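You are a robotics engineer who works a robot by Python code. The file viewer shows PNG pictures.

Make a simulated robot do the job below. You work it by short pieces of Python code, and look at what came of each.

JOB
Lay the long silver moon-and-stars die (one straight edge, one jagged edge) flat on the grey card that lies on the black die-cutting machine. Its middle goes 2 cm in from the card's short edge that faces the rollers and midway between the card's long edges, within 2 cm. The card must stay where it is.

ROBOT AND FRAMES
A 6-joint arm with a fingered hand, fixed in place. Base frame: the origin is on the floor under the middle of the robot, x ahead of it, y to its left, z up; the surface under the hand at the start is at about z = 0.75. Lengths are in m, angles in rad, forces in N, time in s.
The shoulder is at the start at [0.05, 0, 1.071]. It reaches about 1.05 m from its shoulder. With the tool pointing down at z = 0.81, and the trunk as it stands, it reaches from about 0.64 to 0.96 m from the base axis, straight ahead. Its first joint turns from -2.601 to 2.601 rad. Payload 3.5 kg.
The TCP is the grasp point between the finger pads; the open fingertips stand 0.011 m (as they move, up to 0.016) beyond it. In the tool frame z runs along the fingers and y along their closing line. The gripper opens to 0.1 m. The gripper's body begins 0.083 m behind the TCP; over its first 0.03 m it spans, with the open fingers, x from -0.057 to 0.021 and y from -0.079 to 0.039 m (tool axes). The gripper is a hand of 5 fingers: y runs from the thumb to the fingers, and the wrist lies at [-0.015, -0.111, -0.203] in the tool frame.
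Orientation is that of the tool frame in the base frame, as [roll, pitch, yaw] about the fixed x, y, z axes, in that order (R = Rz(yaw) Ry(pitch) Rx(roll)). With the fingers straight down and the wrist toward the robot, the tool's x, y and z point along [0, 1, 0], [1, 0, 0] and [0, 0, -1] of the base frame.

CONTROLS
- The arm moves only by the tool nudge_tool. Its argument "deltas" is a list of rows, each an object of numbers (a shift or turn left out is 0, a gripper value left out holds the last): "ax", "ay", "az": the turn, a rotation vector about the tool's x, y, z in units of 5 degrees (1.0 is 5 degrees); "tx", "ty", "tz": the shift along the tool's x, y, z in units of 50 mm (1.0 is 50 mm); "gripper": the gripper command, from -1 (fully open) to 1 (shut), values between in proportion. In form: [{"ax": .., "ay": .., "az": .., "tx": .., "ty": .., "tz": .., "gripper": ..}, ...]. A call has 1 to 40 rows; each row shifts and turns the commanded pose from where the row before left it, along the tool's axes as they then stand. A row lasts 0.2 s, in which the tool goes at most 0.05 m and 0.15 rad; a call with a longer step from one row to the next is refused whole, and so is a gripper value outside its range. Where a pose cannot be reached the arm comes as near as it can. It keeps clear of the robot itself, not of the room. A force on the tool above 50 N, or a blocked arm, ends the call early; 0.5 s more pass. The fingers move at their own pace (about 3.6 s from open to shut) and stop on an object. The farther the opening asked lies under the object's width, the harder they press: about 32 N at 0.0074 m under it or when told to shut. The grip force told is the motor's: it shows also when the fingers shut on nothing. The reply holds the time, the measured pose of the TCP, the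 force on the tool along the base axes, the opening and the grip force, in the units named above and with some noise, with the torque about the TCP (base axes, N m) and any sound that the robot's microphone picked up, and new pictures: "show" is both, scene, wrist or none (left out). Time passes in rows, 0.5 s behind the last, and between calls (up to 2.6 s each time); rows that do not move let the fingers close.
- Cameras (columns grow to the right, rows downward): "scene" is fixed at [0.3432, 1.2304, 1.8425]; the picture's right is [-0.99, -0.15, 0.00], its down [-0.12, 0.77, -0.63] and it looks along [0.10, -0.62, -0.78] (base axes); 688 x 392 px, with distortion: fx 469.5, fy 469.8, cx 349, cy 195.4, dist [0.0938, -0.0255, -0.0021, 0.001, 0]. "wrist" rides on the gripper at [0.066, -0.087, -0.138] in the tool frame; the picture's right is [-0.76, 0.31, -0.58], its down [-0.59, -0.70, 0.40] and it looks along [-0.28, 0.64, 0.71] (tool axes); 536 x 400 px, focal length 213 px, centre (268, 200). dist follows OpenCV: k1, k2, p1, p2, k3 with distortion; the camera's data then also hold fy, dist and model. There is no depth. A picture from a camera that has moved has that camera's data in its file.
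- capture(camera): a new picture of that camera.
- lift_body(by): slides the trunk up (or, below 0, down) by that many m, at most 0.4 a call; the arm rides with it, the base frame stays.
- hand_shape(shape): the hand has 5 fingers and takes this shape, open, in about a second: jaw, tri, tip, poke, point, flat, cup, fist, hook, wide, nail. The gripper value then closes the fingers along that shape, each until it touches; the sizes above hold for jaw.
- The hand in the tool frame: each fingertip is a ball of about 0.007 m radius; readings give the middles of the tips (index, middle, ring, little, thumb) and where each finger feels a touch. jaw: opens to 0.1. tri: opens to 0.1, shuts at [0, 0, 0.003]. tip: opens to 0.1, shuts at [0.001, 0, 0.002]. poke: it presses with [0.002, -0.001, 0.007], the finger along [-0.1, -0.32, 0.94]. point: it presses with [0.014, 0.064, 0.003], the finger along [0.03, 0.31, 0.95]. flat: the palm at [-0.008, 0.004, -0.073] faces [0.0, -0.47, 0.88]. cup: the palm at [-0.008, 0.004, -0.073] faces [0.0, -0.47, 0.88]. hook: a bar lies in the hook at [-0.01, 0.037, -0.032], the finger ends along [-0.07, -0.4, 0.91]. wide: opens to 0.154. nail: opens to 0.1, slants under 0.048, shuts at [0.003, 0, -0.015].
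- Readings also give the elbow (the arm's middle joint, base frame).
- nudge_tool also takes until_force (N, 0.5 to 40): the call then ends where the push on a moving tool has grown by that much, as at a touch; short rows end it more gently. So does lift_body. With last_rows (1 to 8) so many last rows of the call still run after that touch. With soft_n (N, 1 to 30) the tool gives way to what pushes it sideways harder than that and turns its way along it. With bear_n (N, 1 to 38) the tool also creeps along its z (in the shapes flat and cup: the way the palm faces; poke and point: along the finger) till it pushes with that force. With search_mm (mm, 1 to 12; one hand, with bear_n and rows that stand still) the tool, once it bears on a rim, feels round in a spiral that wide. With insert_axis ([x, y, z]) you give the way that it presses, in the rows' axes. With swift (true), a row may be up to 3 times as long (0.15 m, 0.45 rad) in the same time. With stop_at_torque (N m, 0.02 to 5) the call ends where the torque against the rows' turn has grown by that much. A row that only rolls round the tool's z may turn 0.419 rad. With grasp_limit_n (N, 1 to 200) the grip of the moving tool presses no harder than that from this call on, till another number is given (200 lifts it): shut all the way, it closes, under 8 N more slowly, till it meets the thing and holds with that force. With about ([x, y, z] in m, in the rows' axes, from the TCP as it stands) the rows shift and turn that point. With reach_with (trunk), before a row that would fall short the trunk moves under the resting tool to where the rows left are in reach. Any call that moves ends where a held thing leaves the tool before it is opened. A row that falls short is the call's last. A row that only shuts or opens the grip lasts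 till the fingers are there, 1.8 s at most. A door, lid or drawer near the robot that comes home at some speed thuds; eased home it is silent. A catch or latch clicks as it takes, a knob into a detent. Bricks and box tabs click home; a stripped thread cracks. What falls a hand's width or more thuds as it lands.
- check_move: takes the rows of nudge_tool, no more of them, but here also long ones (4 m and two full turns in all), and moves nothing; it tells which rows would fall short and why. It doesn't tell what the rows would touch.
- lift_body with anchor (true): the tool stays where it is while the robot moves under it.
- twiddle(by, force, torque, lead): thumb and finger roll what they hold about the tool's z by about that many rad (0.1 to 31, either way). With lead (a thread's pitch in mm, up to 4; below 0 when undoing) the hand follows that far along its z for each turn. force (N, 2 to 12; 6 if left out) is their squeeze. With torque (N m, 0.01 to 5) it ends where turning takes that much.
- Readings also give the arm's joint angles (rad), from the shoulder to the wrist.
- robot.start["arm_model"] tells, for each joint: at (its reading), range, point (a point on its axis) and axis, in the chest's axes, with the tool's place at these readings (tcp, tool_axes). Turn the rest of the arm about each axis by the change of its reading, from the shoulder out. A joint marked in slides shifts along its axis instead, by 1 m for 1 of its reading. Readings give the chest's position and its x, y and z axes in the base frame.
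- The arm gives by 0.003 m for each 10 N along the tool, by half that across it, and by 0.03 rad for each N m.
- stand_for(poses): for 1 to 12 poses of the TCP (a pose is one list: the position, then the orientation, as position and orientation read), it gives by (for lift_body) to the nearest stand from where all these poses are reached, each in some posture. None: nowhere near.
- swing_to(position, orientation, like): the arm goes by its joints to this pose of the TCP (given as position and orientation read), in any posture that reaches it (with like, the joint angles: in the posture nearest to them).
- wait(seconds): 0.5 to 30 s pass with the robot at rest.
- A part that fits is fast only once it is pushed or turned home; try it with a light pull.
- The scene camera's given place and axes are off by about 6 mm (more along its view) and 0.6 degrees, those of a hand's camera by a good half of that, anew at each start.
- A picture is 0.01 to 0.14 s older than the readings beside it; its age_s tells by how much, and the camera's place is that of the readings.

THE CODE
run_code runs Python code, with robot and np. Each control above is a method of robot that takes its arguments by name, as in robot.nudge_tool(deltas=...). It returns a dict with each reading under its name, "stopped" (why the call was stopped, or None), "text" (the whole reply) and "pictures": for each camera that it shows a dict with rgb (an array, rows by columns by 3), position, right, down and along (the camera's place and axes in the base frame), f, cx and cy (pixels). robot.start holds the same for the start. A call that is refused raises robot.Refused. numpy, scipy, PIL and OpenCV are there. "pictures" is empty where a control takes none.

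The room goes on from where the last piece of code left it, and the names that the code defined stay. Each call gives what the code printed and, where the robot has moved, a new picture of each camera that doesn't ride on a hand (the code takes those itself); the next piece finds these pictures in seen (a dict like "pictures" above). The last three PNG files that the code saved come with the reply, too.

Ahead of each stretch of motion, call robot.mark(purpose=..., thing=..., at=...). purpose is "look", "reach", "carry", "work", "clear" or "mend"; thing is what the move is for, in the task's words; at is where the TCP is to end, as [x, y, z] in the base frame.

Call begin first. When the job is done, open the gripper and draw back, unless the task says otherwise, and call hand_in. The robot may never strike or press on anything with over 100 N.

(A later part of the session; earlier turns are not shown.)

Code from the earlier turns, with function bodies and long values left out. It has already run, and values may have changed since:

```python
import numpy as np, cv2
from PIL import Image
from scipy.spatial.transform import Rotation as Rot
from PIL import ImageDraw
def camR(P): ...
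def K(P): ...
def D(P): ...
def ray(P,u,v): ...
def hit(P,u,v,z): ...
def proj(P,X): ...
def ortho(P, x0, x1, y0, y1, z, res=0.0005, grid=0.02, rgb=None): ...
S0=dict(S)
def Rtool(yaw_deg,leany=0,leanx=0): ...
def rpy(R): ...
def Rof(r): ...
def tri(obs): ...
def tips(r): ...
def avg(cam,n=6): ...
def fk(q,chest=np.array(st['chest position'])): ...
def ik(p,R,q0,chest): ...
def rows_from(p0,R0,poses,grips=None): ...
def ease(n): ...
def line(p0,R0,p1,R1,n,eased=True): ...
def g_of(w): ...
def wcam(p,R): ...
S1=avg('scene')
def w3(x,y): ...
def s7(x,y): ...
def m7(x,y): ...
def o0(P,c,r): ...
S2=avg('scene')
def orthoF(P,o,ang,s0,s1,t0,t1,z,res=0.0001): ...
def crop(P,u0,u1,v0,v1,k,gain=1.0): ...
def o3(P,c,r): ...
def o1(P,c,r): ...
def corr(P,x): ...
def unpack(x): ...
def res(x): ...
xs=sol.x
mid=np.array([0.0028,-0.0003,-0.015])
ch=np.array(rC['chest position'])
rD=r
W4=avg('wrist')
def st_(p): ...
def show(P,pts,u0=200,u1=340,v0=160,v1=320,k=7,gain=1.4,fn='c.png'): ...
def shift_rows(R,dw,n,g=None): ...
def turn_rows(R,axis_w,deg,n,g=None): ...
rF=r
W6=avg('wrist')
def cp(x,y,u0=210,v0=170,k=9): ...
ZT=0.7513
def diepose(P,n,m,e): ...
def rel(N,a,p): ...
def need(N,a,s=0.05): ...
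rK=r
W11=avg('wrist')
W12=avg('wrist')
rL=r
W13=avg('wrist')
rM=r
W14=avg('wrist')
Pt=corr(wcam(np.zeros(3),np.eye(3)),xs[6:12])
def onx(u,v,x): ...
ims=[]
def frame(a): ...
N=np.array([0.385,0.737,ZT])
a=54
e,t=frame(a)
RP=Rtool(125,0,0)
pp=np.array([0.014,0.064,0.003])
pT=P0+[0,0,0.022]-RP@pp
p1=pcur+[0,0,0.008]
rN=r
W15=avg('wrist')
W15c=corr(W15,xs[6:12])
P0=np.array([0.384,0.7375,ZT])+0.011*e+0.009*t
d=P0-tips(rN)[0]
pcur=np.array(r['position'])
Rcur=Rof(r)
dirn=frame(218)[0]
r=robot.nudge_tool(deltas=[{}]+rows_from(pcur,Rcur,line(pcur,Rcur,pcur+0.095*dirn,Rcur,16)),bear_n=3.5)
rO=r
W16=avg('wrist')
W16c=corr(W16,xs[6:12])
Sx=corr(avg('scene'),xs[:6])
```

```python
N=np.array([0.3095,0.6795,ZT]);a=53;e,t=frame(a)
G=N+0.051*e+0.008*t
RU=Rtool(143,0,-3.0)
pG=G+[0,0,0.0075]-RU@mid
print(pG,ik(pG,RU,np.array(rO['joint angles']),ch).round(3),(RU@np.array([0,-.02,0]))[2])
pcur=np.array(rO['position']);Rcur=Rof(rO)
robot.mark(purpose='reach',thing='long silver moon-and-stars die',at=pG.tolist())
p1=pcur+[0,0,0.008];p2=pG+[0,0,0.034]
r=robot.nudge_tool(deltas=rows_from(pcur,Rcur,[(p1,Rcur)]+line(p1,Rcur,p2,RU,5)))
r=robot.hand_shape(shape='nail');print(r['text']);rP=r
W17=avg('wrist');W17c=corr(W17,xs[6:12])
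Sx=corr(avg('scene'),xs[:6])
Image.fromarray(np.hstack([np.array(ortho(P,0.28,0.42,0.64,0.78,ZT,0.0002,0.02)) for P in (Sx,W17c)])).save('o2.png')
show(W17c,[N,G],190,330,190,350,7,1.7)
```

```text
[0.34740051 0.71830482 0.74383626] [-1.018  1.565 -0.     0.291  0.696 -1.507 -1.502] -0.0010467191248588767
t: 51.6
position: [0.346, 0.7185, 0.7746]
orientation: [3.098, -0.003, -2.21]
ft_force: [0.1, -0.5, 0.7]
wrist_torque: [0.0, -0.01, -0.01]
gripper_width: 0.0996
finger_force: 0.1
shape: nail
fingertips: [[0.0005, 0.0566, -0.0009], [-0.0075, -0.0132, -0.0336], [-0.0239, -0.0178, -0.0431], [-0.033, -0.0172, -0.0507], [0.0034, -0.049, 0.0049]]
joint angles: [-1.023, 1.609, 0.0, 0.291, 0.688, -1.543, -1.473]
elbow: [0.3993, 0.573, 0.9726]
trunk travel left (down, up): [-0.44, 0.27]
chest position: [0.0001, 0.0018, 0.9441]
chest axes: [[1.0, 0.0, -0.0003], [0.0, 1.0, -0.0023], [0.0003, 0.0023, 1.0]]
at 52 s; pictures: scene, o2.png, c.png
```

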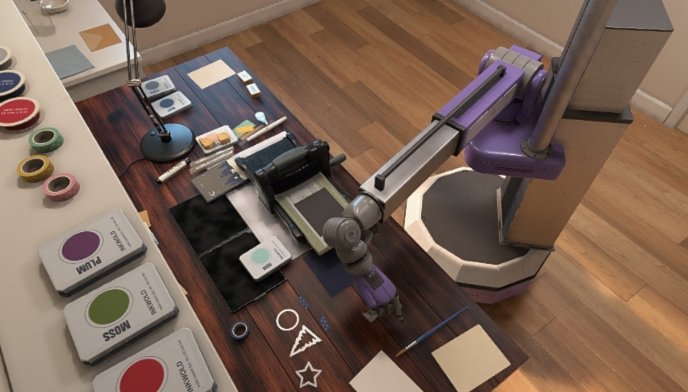

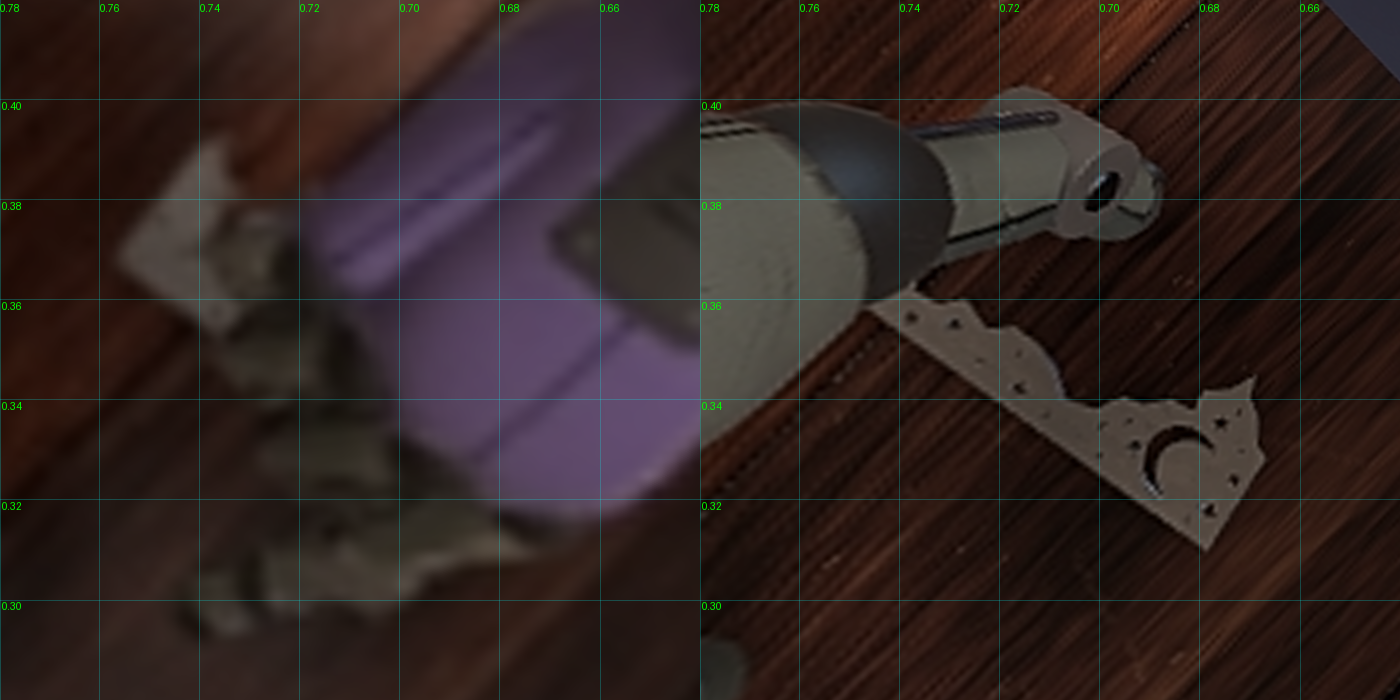

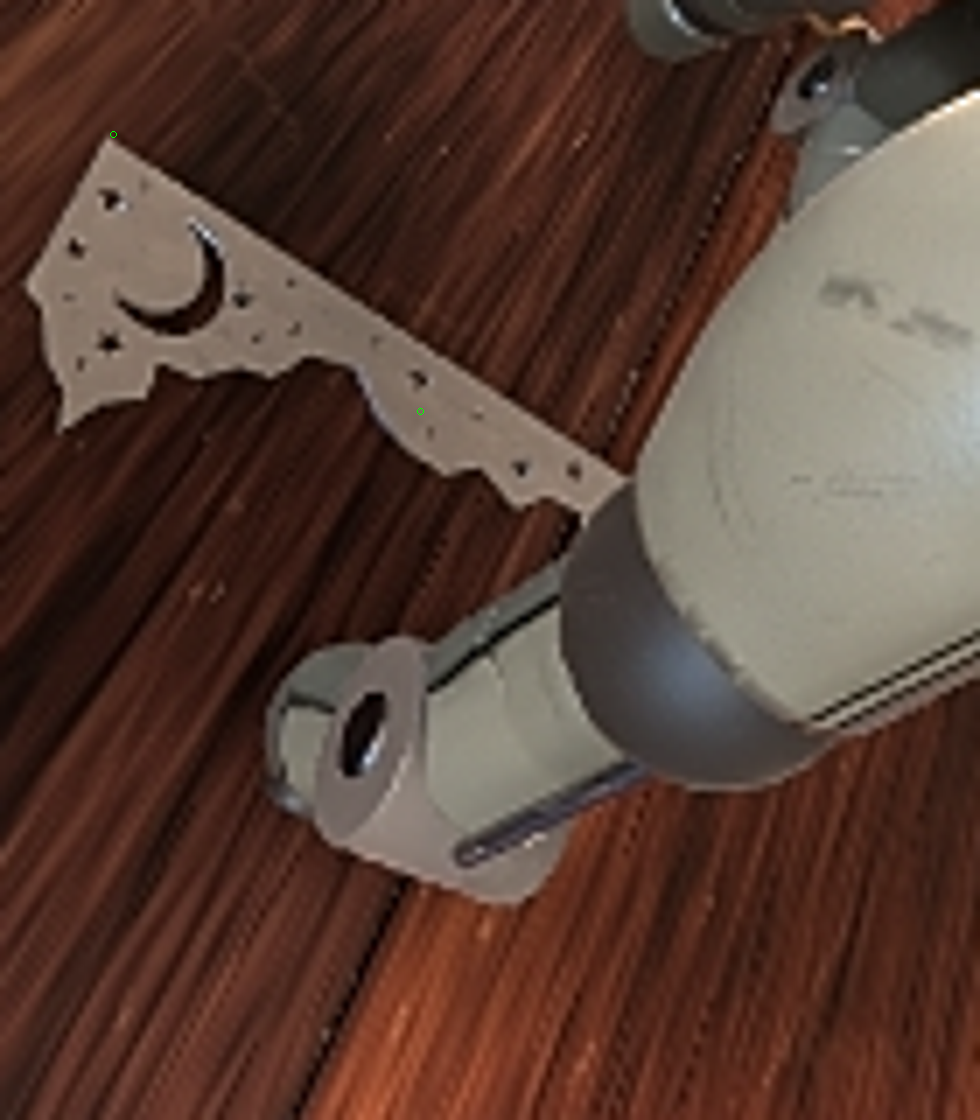

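```python
N=np.array([0.3097,0.6785,ZT]);a=53.8;e,t=frame(a)
G=N+0.051*e+0.008*t
RU=Rtool(143.5,0,-3.5)
pG=G+[0,0,0.0075]-RU@mid
pcur=np.array(rP['position']);Rcur=Rof(rP)
p1=pG.copy();p1[2]=0.766;p2=pG.copy();p2[2]=0.749
r=robot.nudge_tool(deltas=rows_from(pcur,Rcur,line(pcur,Rcur,p1,RU,9,False)+line(p1,RU,p2,RU,6,False),g_of(0.018)),grasp_limit_n=20);print(r['text'])
q=rel(N,a,tips(r)[[0,4]]);print(q)
assert abs(r['gripper_width']-0.018)<0.004
d=(pG-np.array(r['position']));print(d)
r=robot.nudge_tool(deltas=shift_rows(RU,[d[0]/2,d[1]/2,-0.0012],2)+shift_rows(RU,[0,0,-0.001],8),until_force=3.5);print(r['text']);rQ=r
print(rel(N,a,tips(r)[[0,4]]))
W18=avg('wrist');W18c=corr(W18,xs[6:12])
T=tips(r)[[0,4]];Tg=T.copy();Tg[:,2]=ZT
show(W18c,[N,G,*Tg],200,320,170,290,8,1.7)
```

```text
t: 55.0
position: [0.3477, 0.7165, 0.7508]
orientation: [3.079, -0.001, -2.212]
ft_force: [0.3, -0.1, -0.3]
wrist_torque: [0.03, -0.02, -0.04]
gripper_width: 0.0179
finger_force: 0.2
shape: nail
fingertips: [[0.0034, 0.0165, -0.0137], [-0.0078, -0.0124, -0.0327], [-0.0245, -0.0172, -0.0406], [-0.0331, -0.0153, -0.0485], [0.0033, -0.0183, -0.0156]]
joint angles: [-1.016, 1.576, 0.0, 0.29, 0.707, -1.518, -1.504]
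elbow: [0.4058, 0.5672, 0.9457]
joints allow a turn about the tool's z of: [3.316, -0.349]
trunk travel left (down, up): [-0.44, 0.27]
chest position: [0.0001, 0.0017, 0.9441]
chest axes: [[1.0, 0.0, -0.0003], [0.0, 1.0, -0.0023], [0.0003, 0.0023, 1.0]]
[[ 0.0499 -0.0074  0.0142]
 [ 0.0496  0.0274  0.0139]]
[-0.00073475  0.00140374 -0.00695371]
t: 57.5
position: [0.3468, 0.7197, 0.7431]
orientation: [3.081, 0.0, -2.21]
ft_force: [0.1, 1.1, 1.4]
wrist_torque: [-0.02, -0.01, 0.01]
gripper_width: 0.0179
finger_force: 0.0
shape: nail
fingertips: [[0.0034, 0.0165, -0.0137], [-0.0078, -0.0124, -0.0327], [-0.0245, -0.0172, -0.0406], [-0.0331, -0.0153, -0.0485], [0.0021, -0.0163, -0.0161]]
touch: [-, -, -, -, [-0.0026, -0.0173, -0.0079]]
joint angles: [-1.018, 1.566, 0.0, 0.29, 0.707, -1.51, -1.508]
elbow: [0.4021, 0.5687, 0.9428]
joints allow a turn about the tool's z of: [3.316, -0.349]
trunk travel left (down, up): [-0.44, 0.27]
chest position: [-0.0, 0.0017, 0.9441]
chest axes: [[1.0, 0.0, -0.0003], [0.0, 1.0, -0.0022], [0.0003, 0.0022, 1.0]]
stopped in row 10: the force on the tool changed by as much as was asked; the commanded pose now lies on the row's line, as far along as the tool got
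[[ 0.0519 -0.0101  0.0065]
 [ 0.0529  0.0228  0.0069]]
at 57 s; pictures: scene, c.png
```

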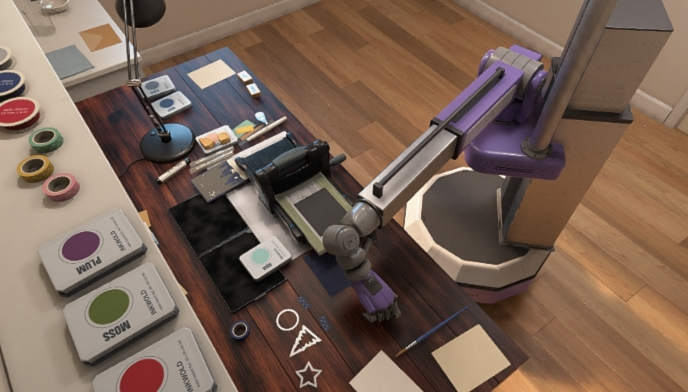

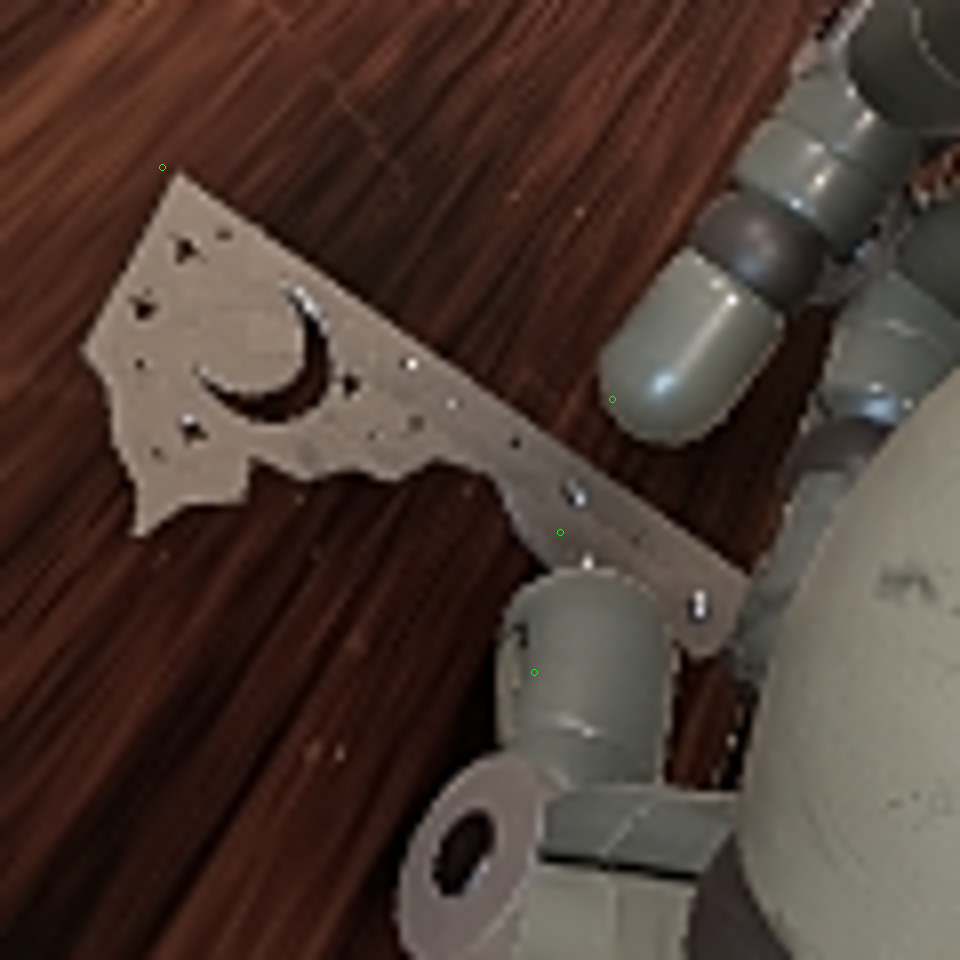

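```python
rows=turn_rows(RU,e,1.3,3,g_of(0.008))
sh=shift_rows(RU,(0.001*t-0.0012*e)/3,1)[0]
for w in rows: w.update(sh)
r=robot.nudge_tool(deltas=rows+[{}]*5,bear_n=4,about=[0.002,0,-0.0075]);print(r['text']);rR=r
print(rel(N,a,tips(r)[[0,4]]))
W19=avg('wrist');W19c=corr(W19,xs[6:12])
T=tips(r)[[0,4]];Tg=T.copy();Tg[:,2]=ZT
show(W19c,[N,G,*Tg],200,320,170,290,8,1.7)
```

```text
t: 59.6
position: [0.3449, 0.7192, 0.7417]
orientation: [3.061, -0.001, -2.211]
ft_force: [-2.7, 1.1, 6.0]
mean force: [-0.93, -0.2, 4.23]
wrist_torque: [-0.08, -0.13, -0.04]
gripper_width: 0.0098
finger_force: 0.0
shape: nail
fingertips: [[0.0036, 0.0119, -0.0145], [-0.0078, -0.0124, -0.0327], [-0.0226, -0.0158, -0.0407], [-0.032, -0.0163, -0.0497], [0.0023, -0.0112, -0.0158]]
touch: [-, -, -, -, [-0.0012, -0.0125, -0.0085]]
joint angles: [-1.012, 1.562, 0.0, 0.29, 0.726, -1.508, -1.515]
elbow: [0.4044, 0.5678, 0.9357]
joints allow a turn about the tool's z of: [3.316, -0.349]
trunk travel left (down, up): [-0.44, 0.27]
chest position: [-0.0003, 0.0014, 0.9441]
chest axes: [[1.0, 0.0001, 0.0001], [-0.0001, 1.0, -0.0018], [-0.0001, 0.0018, 1.0]]
[[ 0.0501 -0.0064  0.0058]
 [ 0.0512  0.0168  0.0052]]
at 60 s; pictures: scene, c.png
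```

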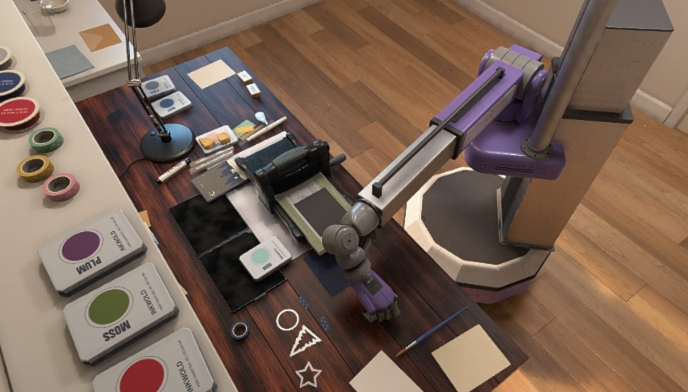

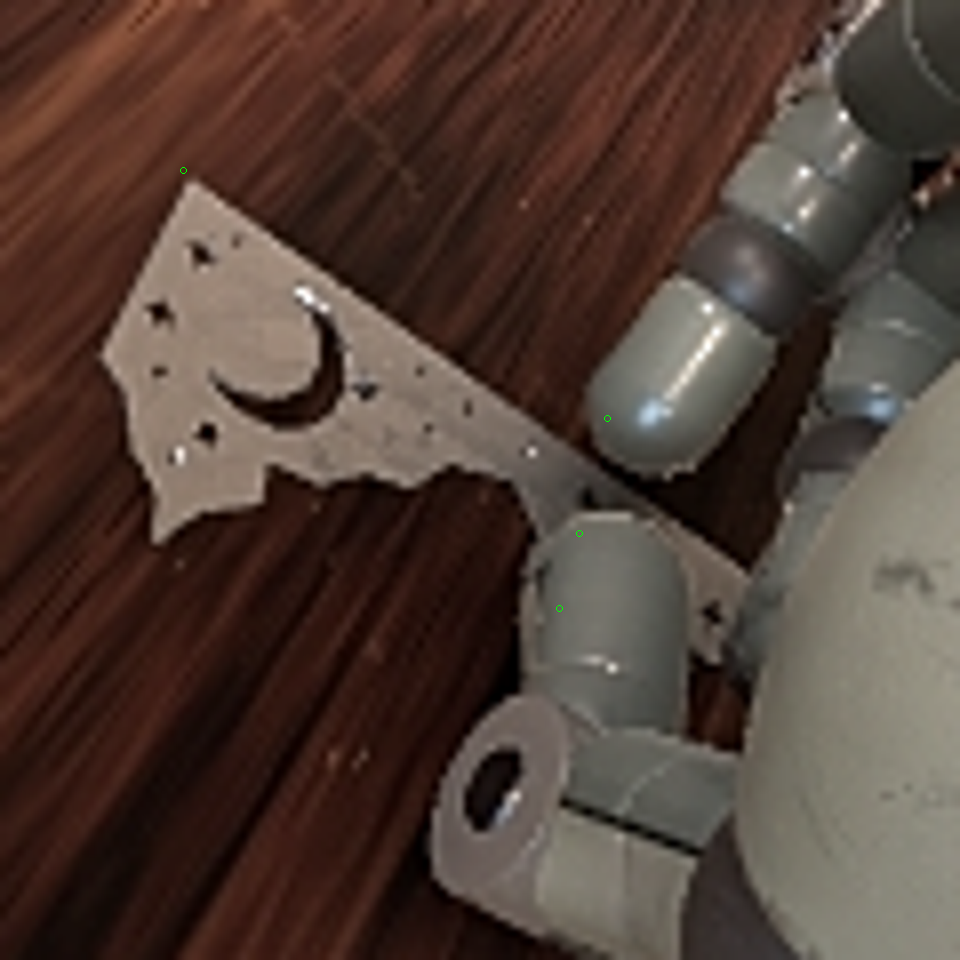

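```python
r=robot.nudge_tool(deltas=turn_rows(RU,e,-1.4,2)+[{}]*2,bear_n=5,about=[0.002,-0.008,-0.0075]);print(r['text'])
print(rel(N,a,tips(r)[[0,4]]))
```

```text
t: 60.6
position: [0.3451, 0.7192, 0.7422]
orientation: [3.082, -0.002, -2.212]
ft_force: [-1.3, 0.8, 5.2]
mean force: [-1.56, 1.08, 5.06]
wrist_torque: [-0.01, -0.08, 0.0]
gripper_width: 0.0105
finger_force: 0.0
shape: nail
fingertips: [[0.0036, 0.0119, -0.0145], [-0.0078, -0.0124, -0.0327], [-0.0226, -0.0158, -0.0407], [-0.032, -0.0163, -0.0497], [0.0018, -0.0121, -0.0145]]
touch: [-, -, -, -, [-0.001, -0.0134, -0.008]]
joint angles: [-1.019, 1.566, 0.0, 0.29, 0.705, -1.51, -1.508]
elbow: [0.4005, 0.5707, 0.9396]
joints allow a turn about the tool's z of: [3.316, -0.349]
trunk travel left (down, up): [-0.44, 0.27]
chest position: [-0.0002, 0.0015, 0.9441]
chest axes: [[1.0, 0.0, 0.0], [0.0, 1.0, -0.002], [0.0, 0.002, 1.0]]
[[ 0.0503 -0.0065  0.0061]
 [ 0.0519  0.0175  0.0047]]
at 61 s; pictures: scene
```

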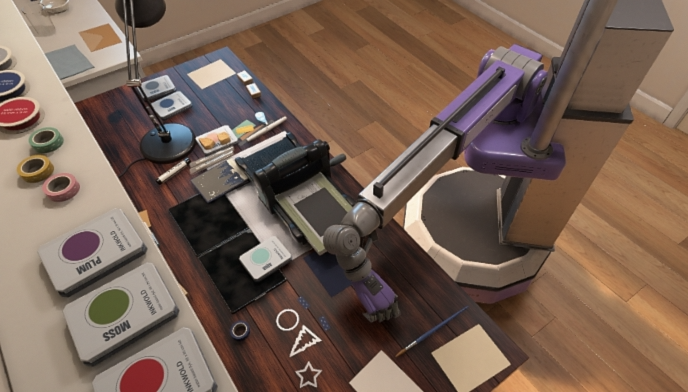

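```python
r=robot.nudge_tool(deltas=turn_rows(RU,e,-1.4,2)+[{}]*2,bear_n=5,about=[0.002,-0.012,-0.0075]);print(r['text'])
print(rel(N,a,tips(r)[[0,4]]))
```

```text
t: 62.0
position: [0.3457, 0.7179, 0.7414]
orientation: [3.101, -0.002, -2.211]
ft_force: [1.0, 0.2, 4.2]
mean force: [-0.07, 0.12, 2.56]
wrist_torque: [-0.02, 0.03, -0.02]
gripper_width: 0.0068
finger_force: 0.0
shape: nail
fingertips: [[0.0028, 0.0105, -0.0168], [-0.0078, -0.0124, -0.0327], [-0.024, -0.0164, -0.0405], [-0.0332, -0.0163, -0.0493], [0.0034, -0.0103, -0.0169]]
touch: [[0.0066, 0.0081, -0.0082], -, -, -, [-0.0015, -0.0074, -0.0084]]
joint angles: [-1.023, 1.567, 0.0, 0.29, 0.686, -1.51, -1.503]
elbow: [0.3991, 0.5705, 0.9444]
joints allow a turn about the tool's z of: [3.316, -0.349]
trunk travel left (down, up): [-0.44, 0.27]
chest position: [-0.0, 0.0015, 0.9441]
chest axes: [[1.0, 0.0, -0.0001], [0.0, 1.0, -0.002], [0.0001, 0.002, 1.0]]
[[ 0.0504 -0.0041  0.0073]
 [ 0.0496  0.0167  0.0066]]
at 62 s; pictures: scene
```

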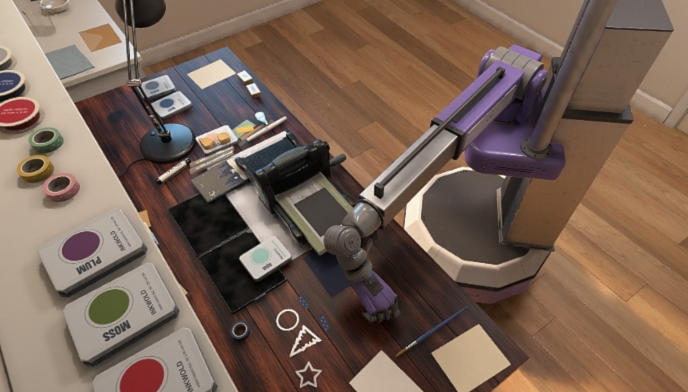

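```python
r=robot.nudge_tool(deltas=turn_rows(RU,e,0.4,2)+[{'gripper':1.0}]*2,bear_n=4,about=[0.002,0.0,-0.008],grasp_limit_n=8);print(r['text']);rS=r
print(rel(N,a,tips(r)[[0,4]]))
W20=avg('wrist');W20c=corr(W20,xs[6:12])
show(W20c,[N,G],200,320,170,290,8,1.7)
Sx=corr(avg('scene'),xs[:6])
Image.fromarray(np.hstack([np.array(ortho(P,0.28,0.42,0.64,0.78,ZT,0.0002,0.02)) for P in (Sx,W20c)])).save('o2.png')
```

```text
t: 64.9
position: [0.3461, 0.7176, 0.741]
orientation: [3.101, -0.002, -2.211]
ft_force: [0.4, 0.3, 1.7]
mean force: [0.53, -0.27, 1.67]
wrist_torque: [0.01, -0.01, -0.03]
gripper_width: 0.0
finger_force: 8.1
shape: nail
fingertips: [[0.0051, 0.0052, -0.0165], [-0.0086, -0.0158, -0.0416], [-0.0241, -0.0186, -0.0491], [-0.0307, -0.0183, -0.059], [0.0029, -0.0054, -0.0167]]
joint angles: [-1.021, 1.567, 0.0, 0.29, 0.686, -1.51, -1.503]
elbow: [0.3974, 0.571, 0.9436]
joints allow a turn about the tool's z of: [3.316, -0.349]
trunk travel left (down, up): [-0.44, 0.27]
chest position: [-0.0, 0.0016, 0.9441]
chest axes: [[1.0, 0.0, -0.0003], [0.0, 1.0, -0.0022], [0.0003, 0.0022, 1.0]]
[[0.048  0.0017 0.0064]
 [0.0501 0.0123 0.0062]]
at 65 s; pictures: scene, c.png, o2.png
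```

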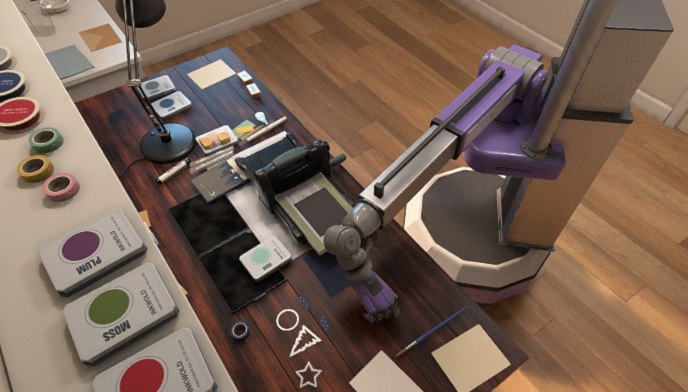

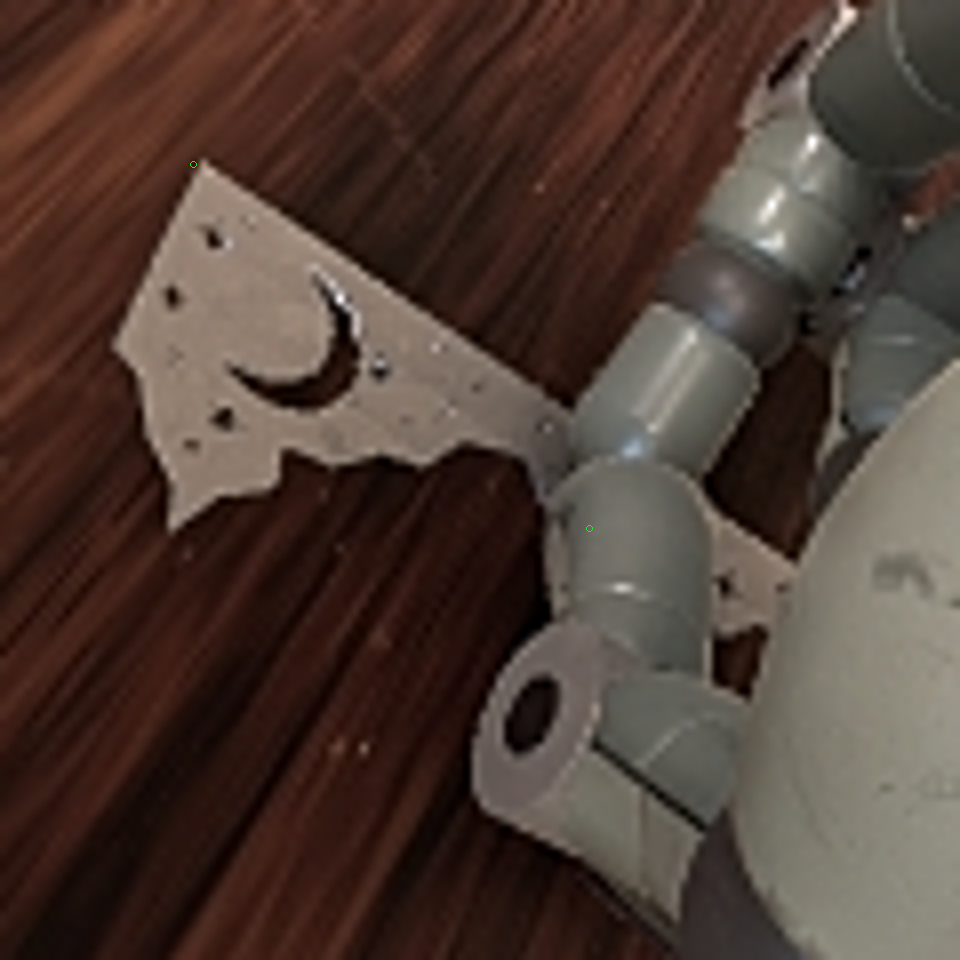

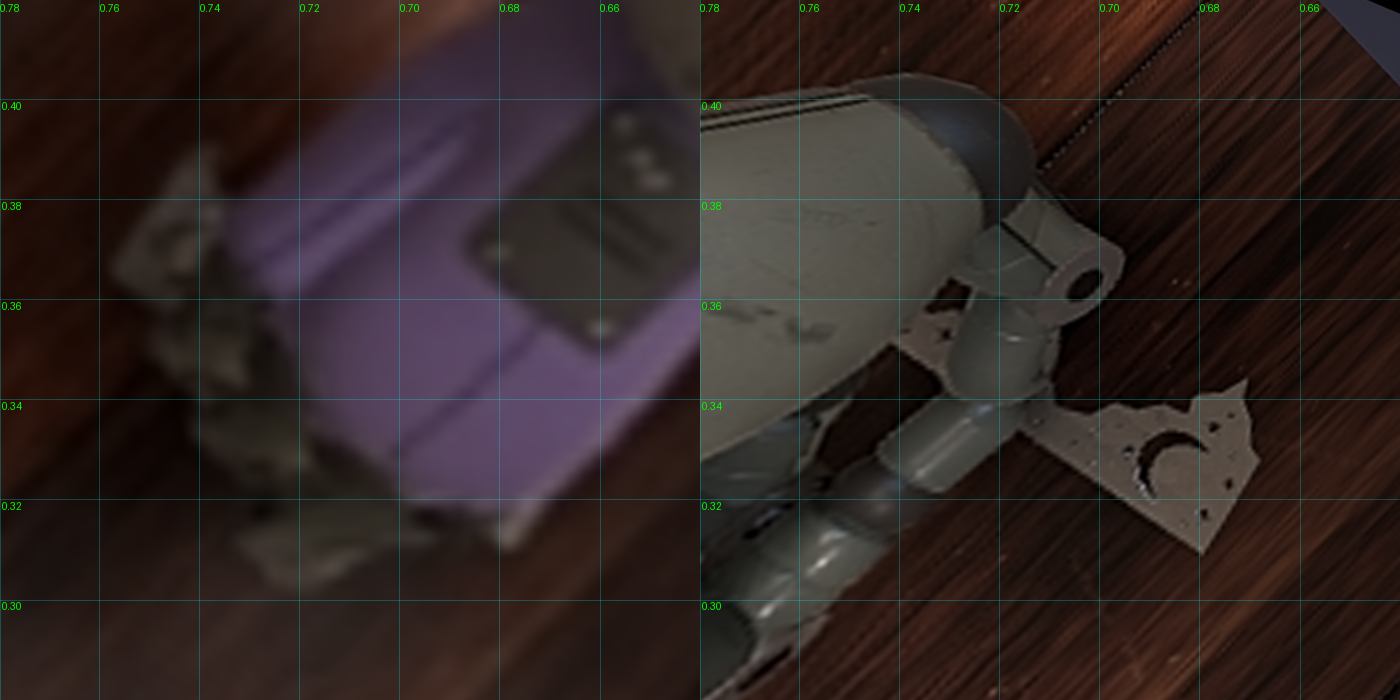

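```python
robot.mark(purpose='carry',thing='long silver moon-and-stars die',at=[0.346,0.7176,0.753])
Rc=Rof(rS)
r=robot.nudge_tool(deltas=shift_rows(Rc,[0,0,0.002],1)+shift_rows(Rc,[0,0,0.004],2));print(r['text']);rT=r
W21=avg('wrist');W21c=corr(W21,xs[6:12])
show(W21c,[N,G],200,320,170,290,8,1.7)
```

```text
t: 65.8
position: [0.3452, 0.7165, 0.7492]
orientation: [3.101, -0.002, -2.211]
ft_force: [0.4, -0.6, 0.0]
wrist_torque: [0.01, 0.02, 0.0]
gripper_width: 0.0
finger_force: 8.2
shape: nail
fingertips: [[0.0049, 0.0062, -0.017], [-0.0082, -0.0151, -0.049], [-0.0231, -0.0204, -0.055], [-0.0323, -0.0173, -0.0618], [0.0029, -0.0054, -0.0167]]
joint angles: [-1.023, 1.576, 0.0, 0.29, 0.686, -1.517, -1.496]
elbow: [0.4003, 0.5748, 0.9508]
joints allow a turn about the tool's z of: [3.316, -0.349]
trunk travel left (down, up): [-0.44, 0.27]
chest position: [-0.0, 0.0017, 0.9441]
chest axes: [[1.0, 0.0, -0.0003], [0.0, 1.0, -0.0023], [0.0003, 0.0023, 1.0]]
stopped in row 3: the held thing left the tool; the commanded pose is now the measured one
at 66 s; pictures: scene, c.png
```

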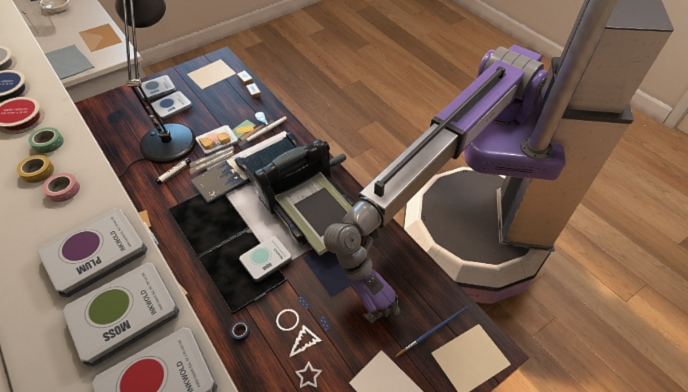

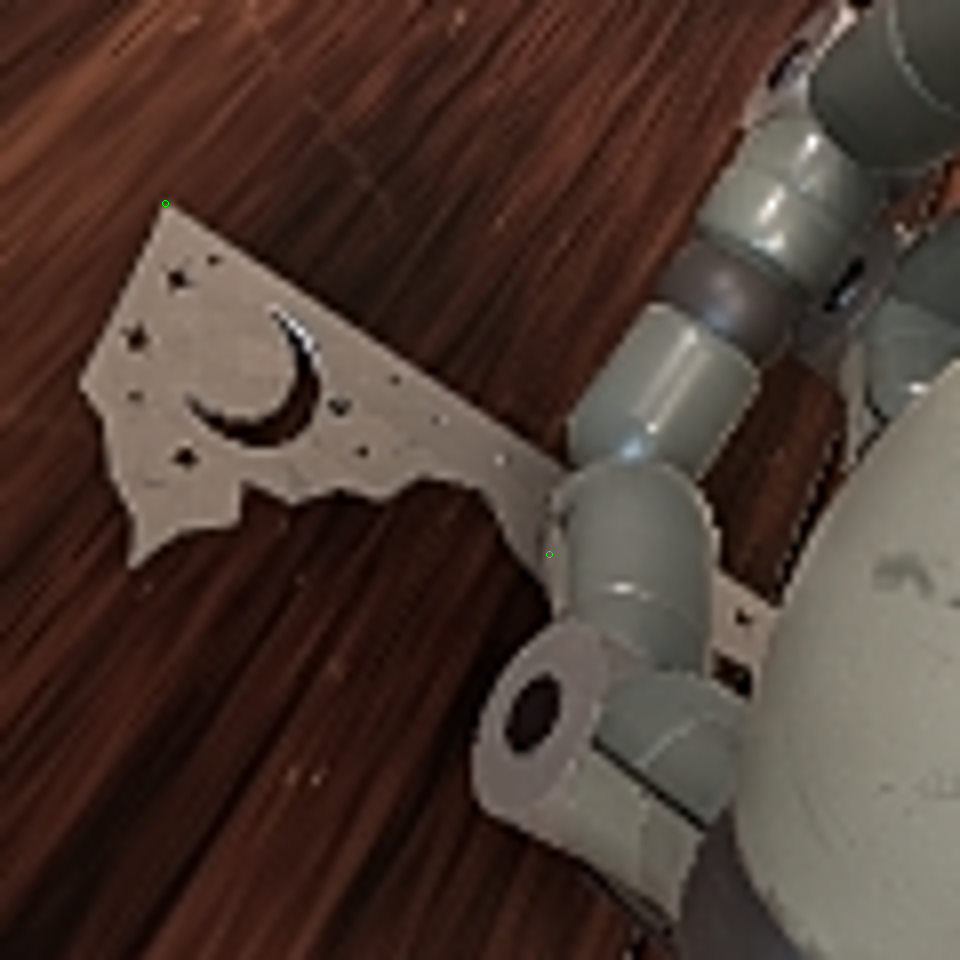

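```python
Sx=corr(avg('scene'),xs[:6])
S0c=corr(S0,xs[:6])
Image.fromarray(np.hstack([np.array(ortho(P,0.10,0.42,0.46,0.78,0.7505,0.0005,0.02)) for P in (Sx,W21c)])).save('o2.png')
N,a=diepose(W21c,cp(167,202,200,170,8),cp(129,573,200,170,8),cp(560,466,200,170,8))
Image.fromarray(W21['rgb']).resize((536*2,800),Image.BICUBIC).save('w.png')
```

```text
N [0.3095 0.6787 0.7513] NM 0.037 -14.2 edge 55.8
at 66 s; pictures: o2.png, w.png
```

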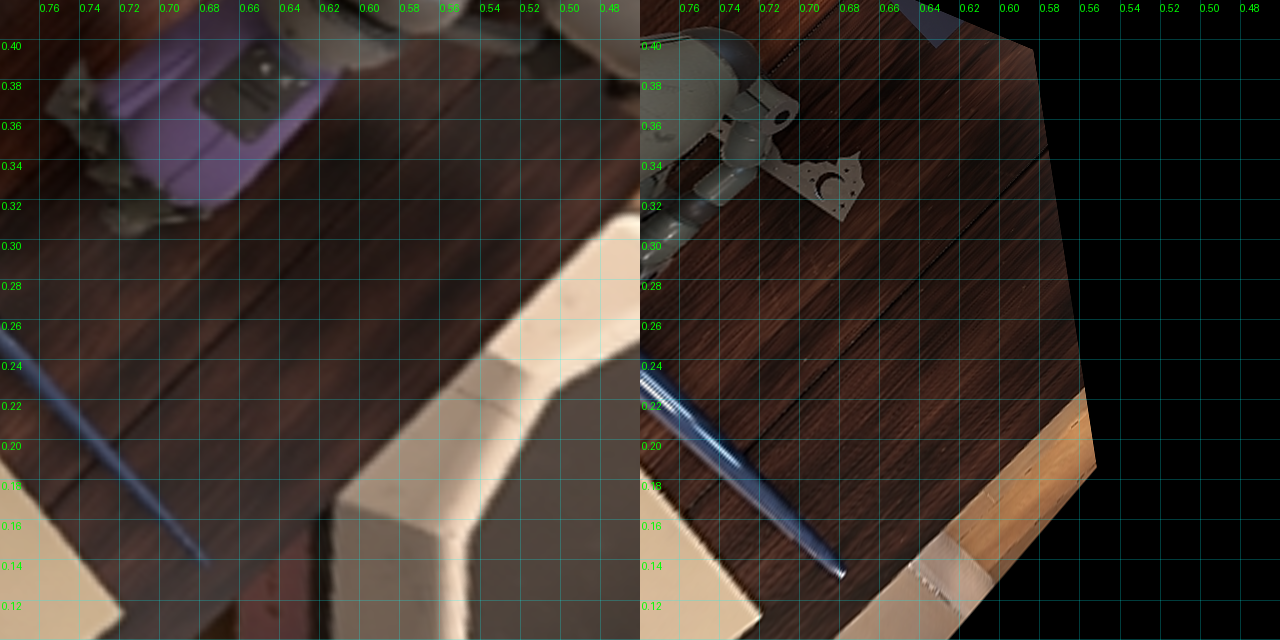

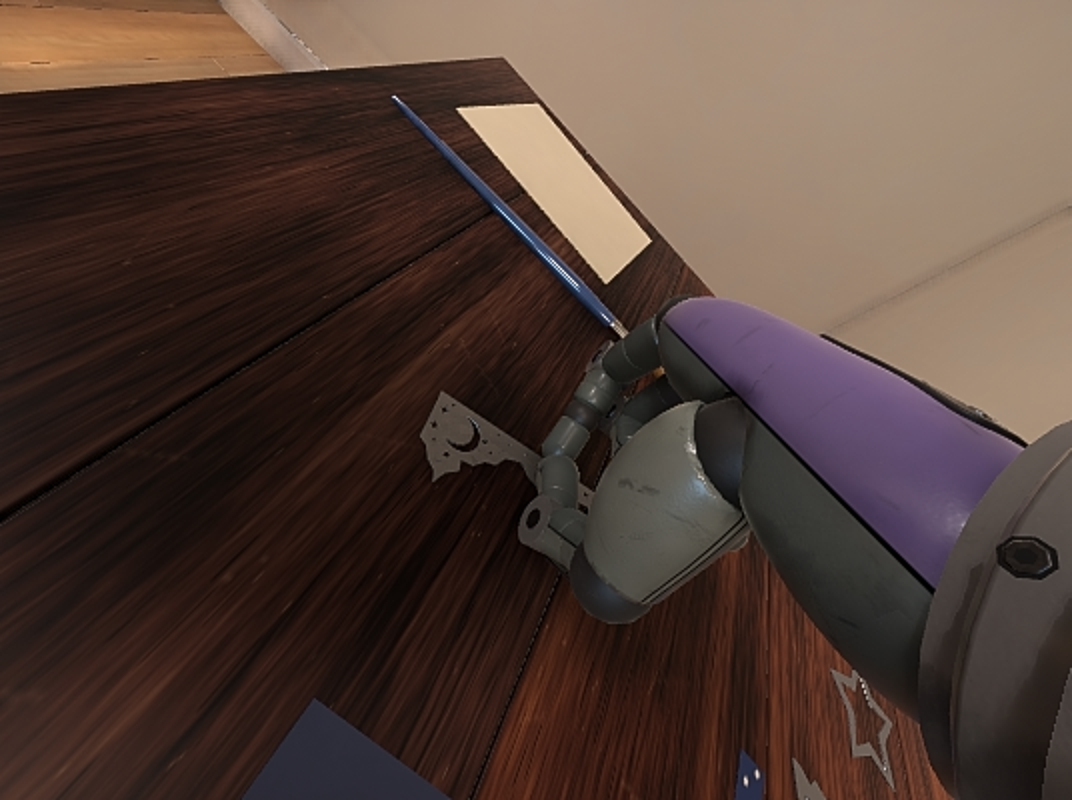

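```python
a=55.4;e,t=frame(a)
P0=N+0.052*e+0.0068*t
pp=np.array([0.0142,0.063,0.002])
RP=Rtool(135,0,0);RP2=Rtool(124.6,0,0)
pT=P0+[0,0,0.020]-RP@pp
dirn=frame(225)[0];P1=P0+0.174*dirn
pcur=np.array(rT['position']);Rcur=Rof(rT)
print(robot.check_move(deltas=rows_from(pcur,Rcur,[(pT,RP),(P0-RP@pp,RP),(P1+0.01*dirn-RP2@pp,RP2),(P1+0.035*dirn,Rtool(135))]))['text'])
robot.mark(purpose='mend',thing='long silver moon-and-stars die',at=(P0-RP@pp).tolist())
r=robot.nudge_tool(deltas=rows_from(pcur,Rcur,line(pcur,Rcur,pT,RP,5)))
r=robot.hand_shape(shape='point');print(r['text']);rU=r
W22=avg('wrist');W22c=corr(W22,xs[6:12])
Sx=corr(avg('scene'),xs[:6])
Image.fromarray(np.hstack([np.array(ortho(P,0.28,0.42,0.64,0.78,ZT,0.0002,0.02)) for P in (Sx,W22c)])).save('o2.png')
print(P0,np.array(r['position'])+Rof(r)@pp)
```

```text
every row is in reach
fingertips at the last pose, as now bent (base frame): [[0.19, 0.572, 0.768], [0.214, 0.566, 0.8], [0.228, 0.573, 0.806], [0.232, 0.582, 0.813], [0.199, 0.566, 0.768]]
t: 68.9
position: [0.4009, 0.6835, 0.7722]
orientation: [3.137, -0.001, -2.356]
ft_force: [0.5, 1.0, -0.3]
wrist_torque: [0.01, 0.0, -0.02]
gripper_width: 0.0
finger_force: 0.1
shape: point
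fingertips: [[0.0146, 0.0644, -0.0059], [-0.0098, -0.0188, -0.0413], [-0.0237, -0.0197, -0.0422], [-0.0347, -0.0177, -0.0463], [0.018, 0.0321, -0.0252]]
joint angles: [-0.949, 1.614, 0.0, 0.276, 0.642, -1.506, -1.414]
elbow: [0.4345, 0.5335, 0.9726]
trunk travel left (down, up): [-0.44, 0.27]
chest position: [0.0002, 0.0017, 0.9441]
chest axes: [[1.0, 0.0, -0.0004], [0.0, 1.0, -0.0022], [0.0004, 0.0022, 1.0]]
[0.34462762 0.71760984 0.7513    ] [0.34629742 0.71800101 0.77050356]
at 69 s; pictures: scene, o2.png
```

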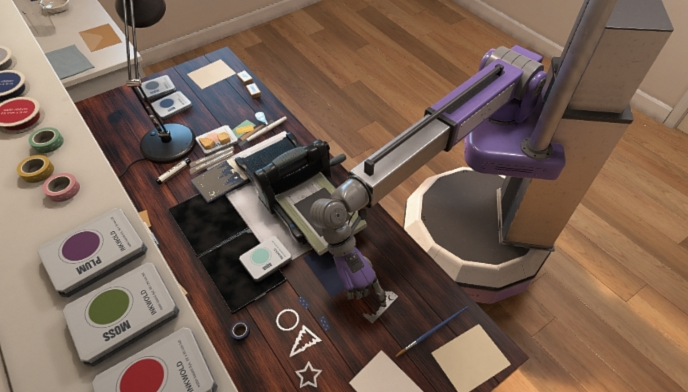

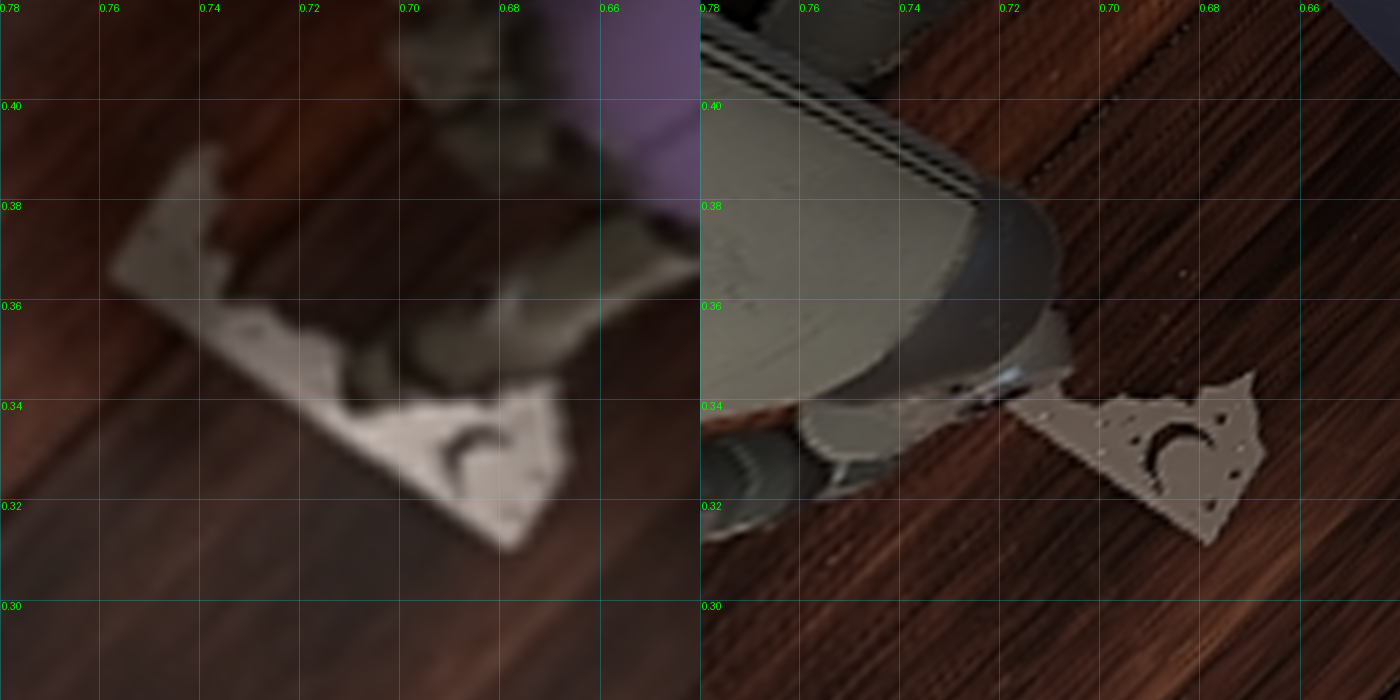

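```python
d=0.5*(P0-(np.array(rU['position'])+Rof(rU)@pp))
r=robot.nudge_tool(deltas=shift_rows(RP,[d[0]/3,d[1]/3,-0.005],3)+shift_rows(RP,[0,0,-0.0015],8),until_force=2.5);print(r['text'])
q=rel(N,a,np.array(r['position'])+Rof(r)@pp);print(q)
assert r['stopped'] and abs(q[0,1]-0.0068)<0.003
pcur=np.array(r['position']);Rcur=Rof(r);c0=pcur+Rcur@pp
R1=Rot.from_rotvec([0,0,np.radians(-10.4)]).as_matrix()@Rcur
path=[(m-R@pp,R) for m,R in line(c0,Rcur,c0+0.172*dirn,R1,24)]
robot.mark(purpose='work',thing='long silver moon-and-stars die',at=path[-1][0].tolist())
r=robot.nudge_tool(deltas=[{}]+rows_from(pcur,Rcur,path),bear_n=3.5);print(r['text']);rV=r
W23=avg('wrist');W23c=corr(W23,xs[6:12])
Sx=corr(avg('scene'),xs[:6])
Image.fromarray(np.hstack([np.array(ortho(P,0.16,0.30,0.52,0.66,ZT,0.0002,0.02)) for P in (Sx,W23c)])).save('o2.png')
print(np.array(r['position'])+Rof(r)@pp)
show(W23c,[],200,300,120,220,10,1.6)
```

```text
t: 71.3
position: [0.3994, 0.6827, 0.7517]
orientation: [3.133, -0.003, -2.358]
ft_force: [1.1, -1.0, 0.6]
wrist_torque: [0.09, 0.09, -0.01]
gripper_width: 0.0928
finger_force: 0.0
shape: point
fingertips: [[0.0143, 0.0628, -0.0039], [-0.01, -0.0193, -0.0452], [-0.0223, -0.0224, -0.0498], [-0.0338, -0.0186, -0.0554], [0.0167, 0.0301, -0.0245]]
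touch: [[0.0147, 0.0627, 0.0013], -, -, -, -]
joint angles: [-0.948, 1.587, 0.0, 0.274, 0.646, -1.485, -1.431]
elbow: [0.431, 0.5331, 0.9536]
joints allow a turn about the tool's z of: [3.316, -0.524]
trunk travel left (down, up): [-0.44, 0.27]
chest position: [0.0001, 0.0015, 0.9441]
chest axes: [[1.0, 0.0, -0.0003], [0.0, 1.0, -0.002], [0.0003, 0.002, 1.0]]
stopped in row 10: the force on the tool changed by as much as was asked; the commanded pose now lies on the row's line, as far along as the tool got
[[ 0.0519  0.0072 -0.001 ]]
t: 76.9
position: [0.2706, 0.5537, 0.7511]
orientation: [3.129, 0.0, -2.538]
ft_force: [1.1, 0.8, 5.2]
wrist_torque: [0.18, 0.24, -0.07]
gripper_width: 0.0928
finger_force: 0.0
shape: point
fingertips: [[0.0136, 0.062, -0.0032], [-0.01, -0.0193, -0.0452], [-0.0223, -0.0224, -0.0498], [-0.0338, -0.0186, -0.0554], [0.0167, 0.0301, -0.0245]]
touch: [[0.0138, 0.0621, 0.0017], -, -, -, -]
joint angles: [-1.004, 1.588, 0.0, 0.073, 0.618, -1.344, -1.241]
elbow: [0.2959, 0.3809, 0.9526]
joints allow a turn about the tool's z of: [3.142, -1.222]
trunk travel left (down, up): [-0.44, 0.27]
chest position: [0.0004, 0.0017, 0.9436]
chest axes: [[1.0, 0.0, 0.0], [0.0, 1.0, -0.0016], [0.0, 0.0016, 1.0]]
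[0.22313861 0.59752465 0.74989347]
at 77 s; pictures: scene, o2.png, c.png
```

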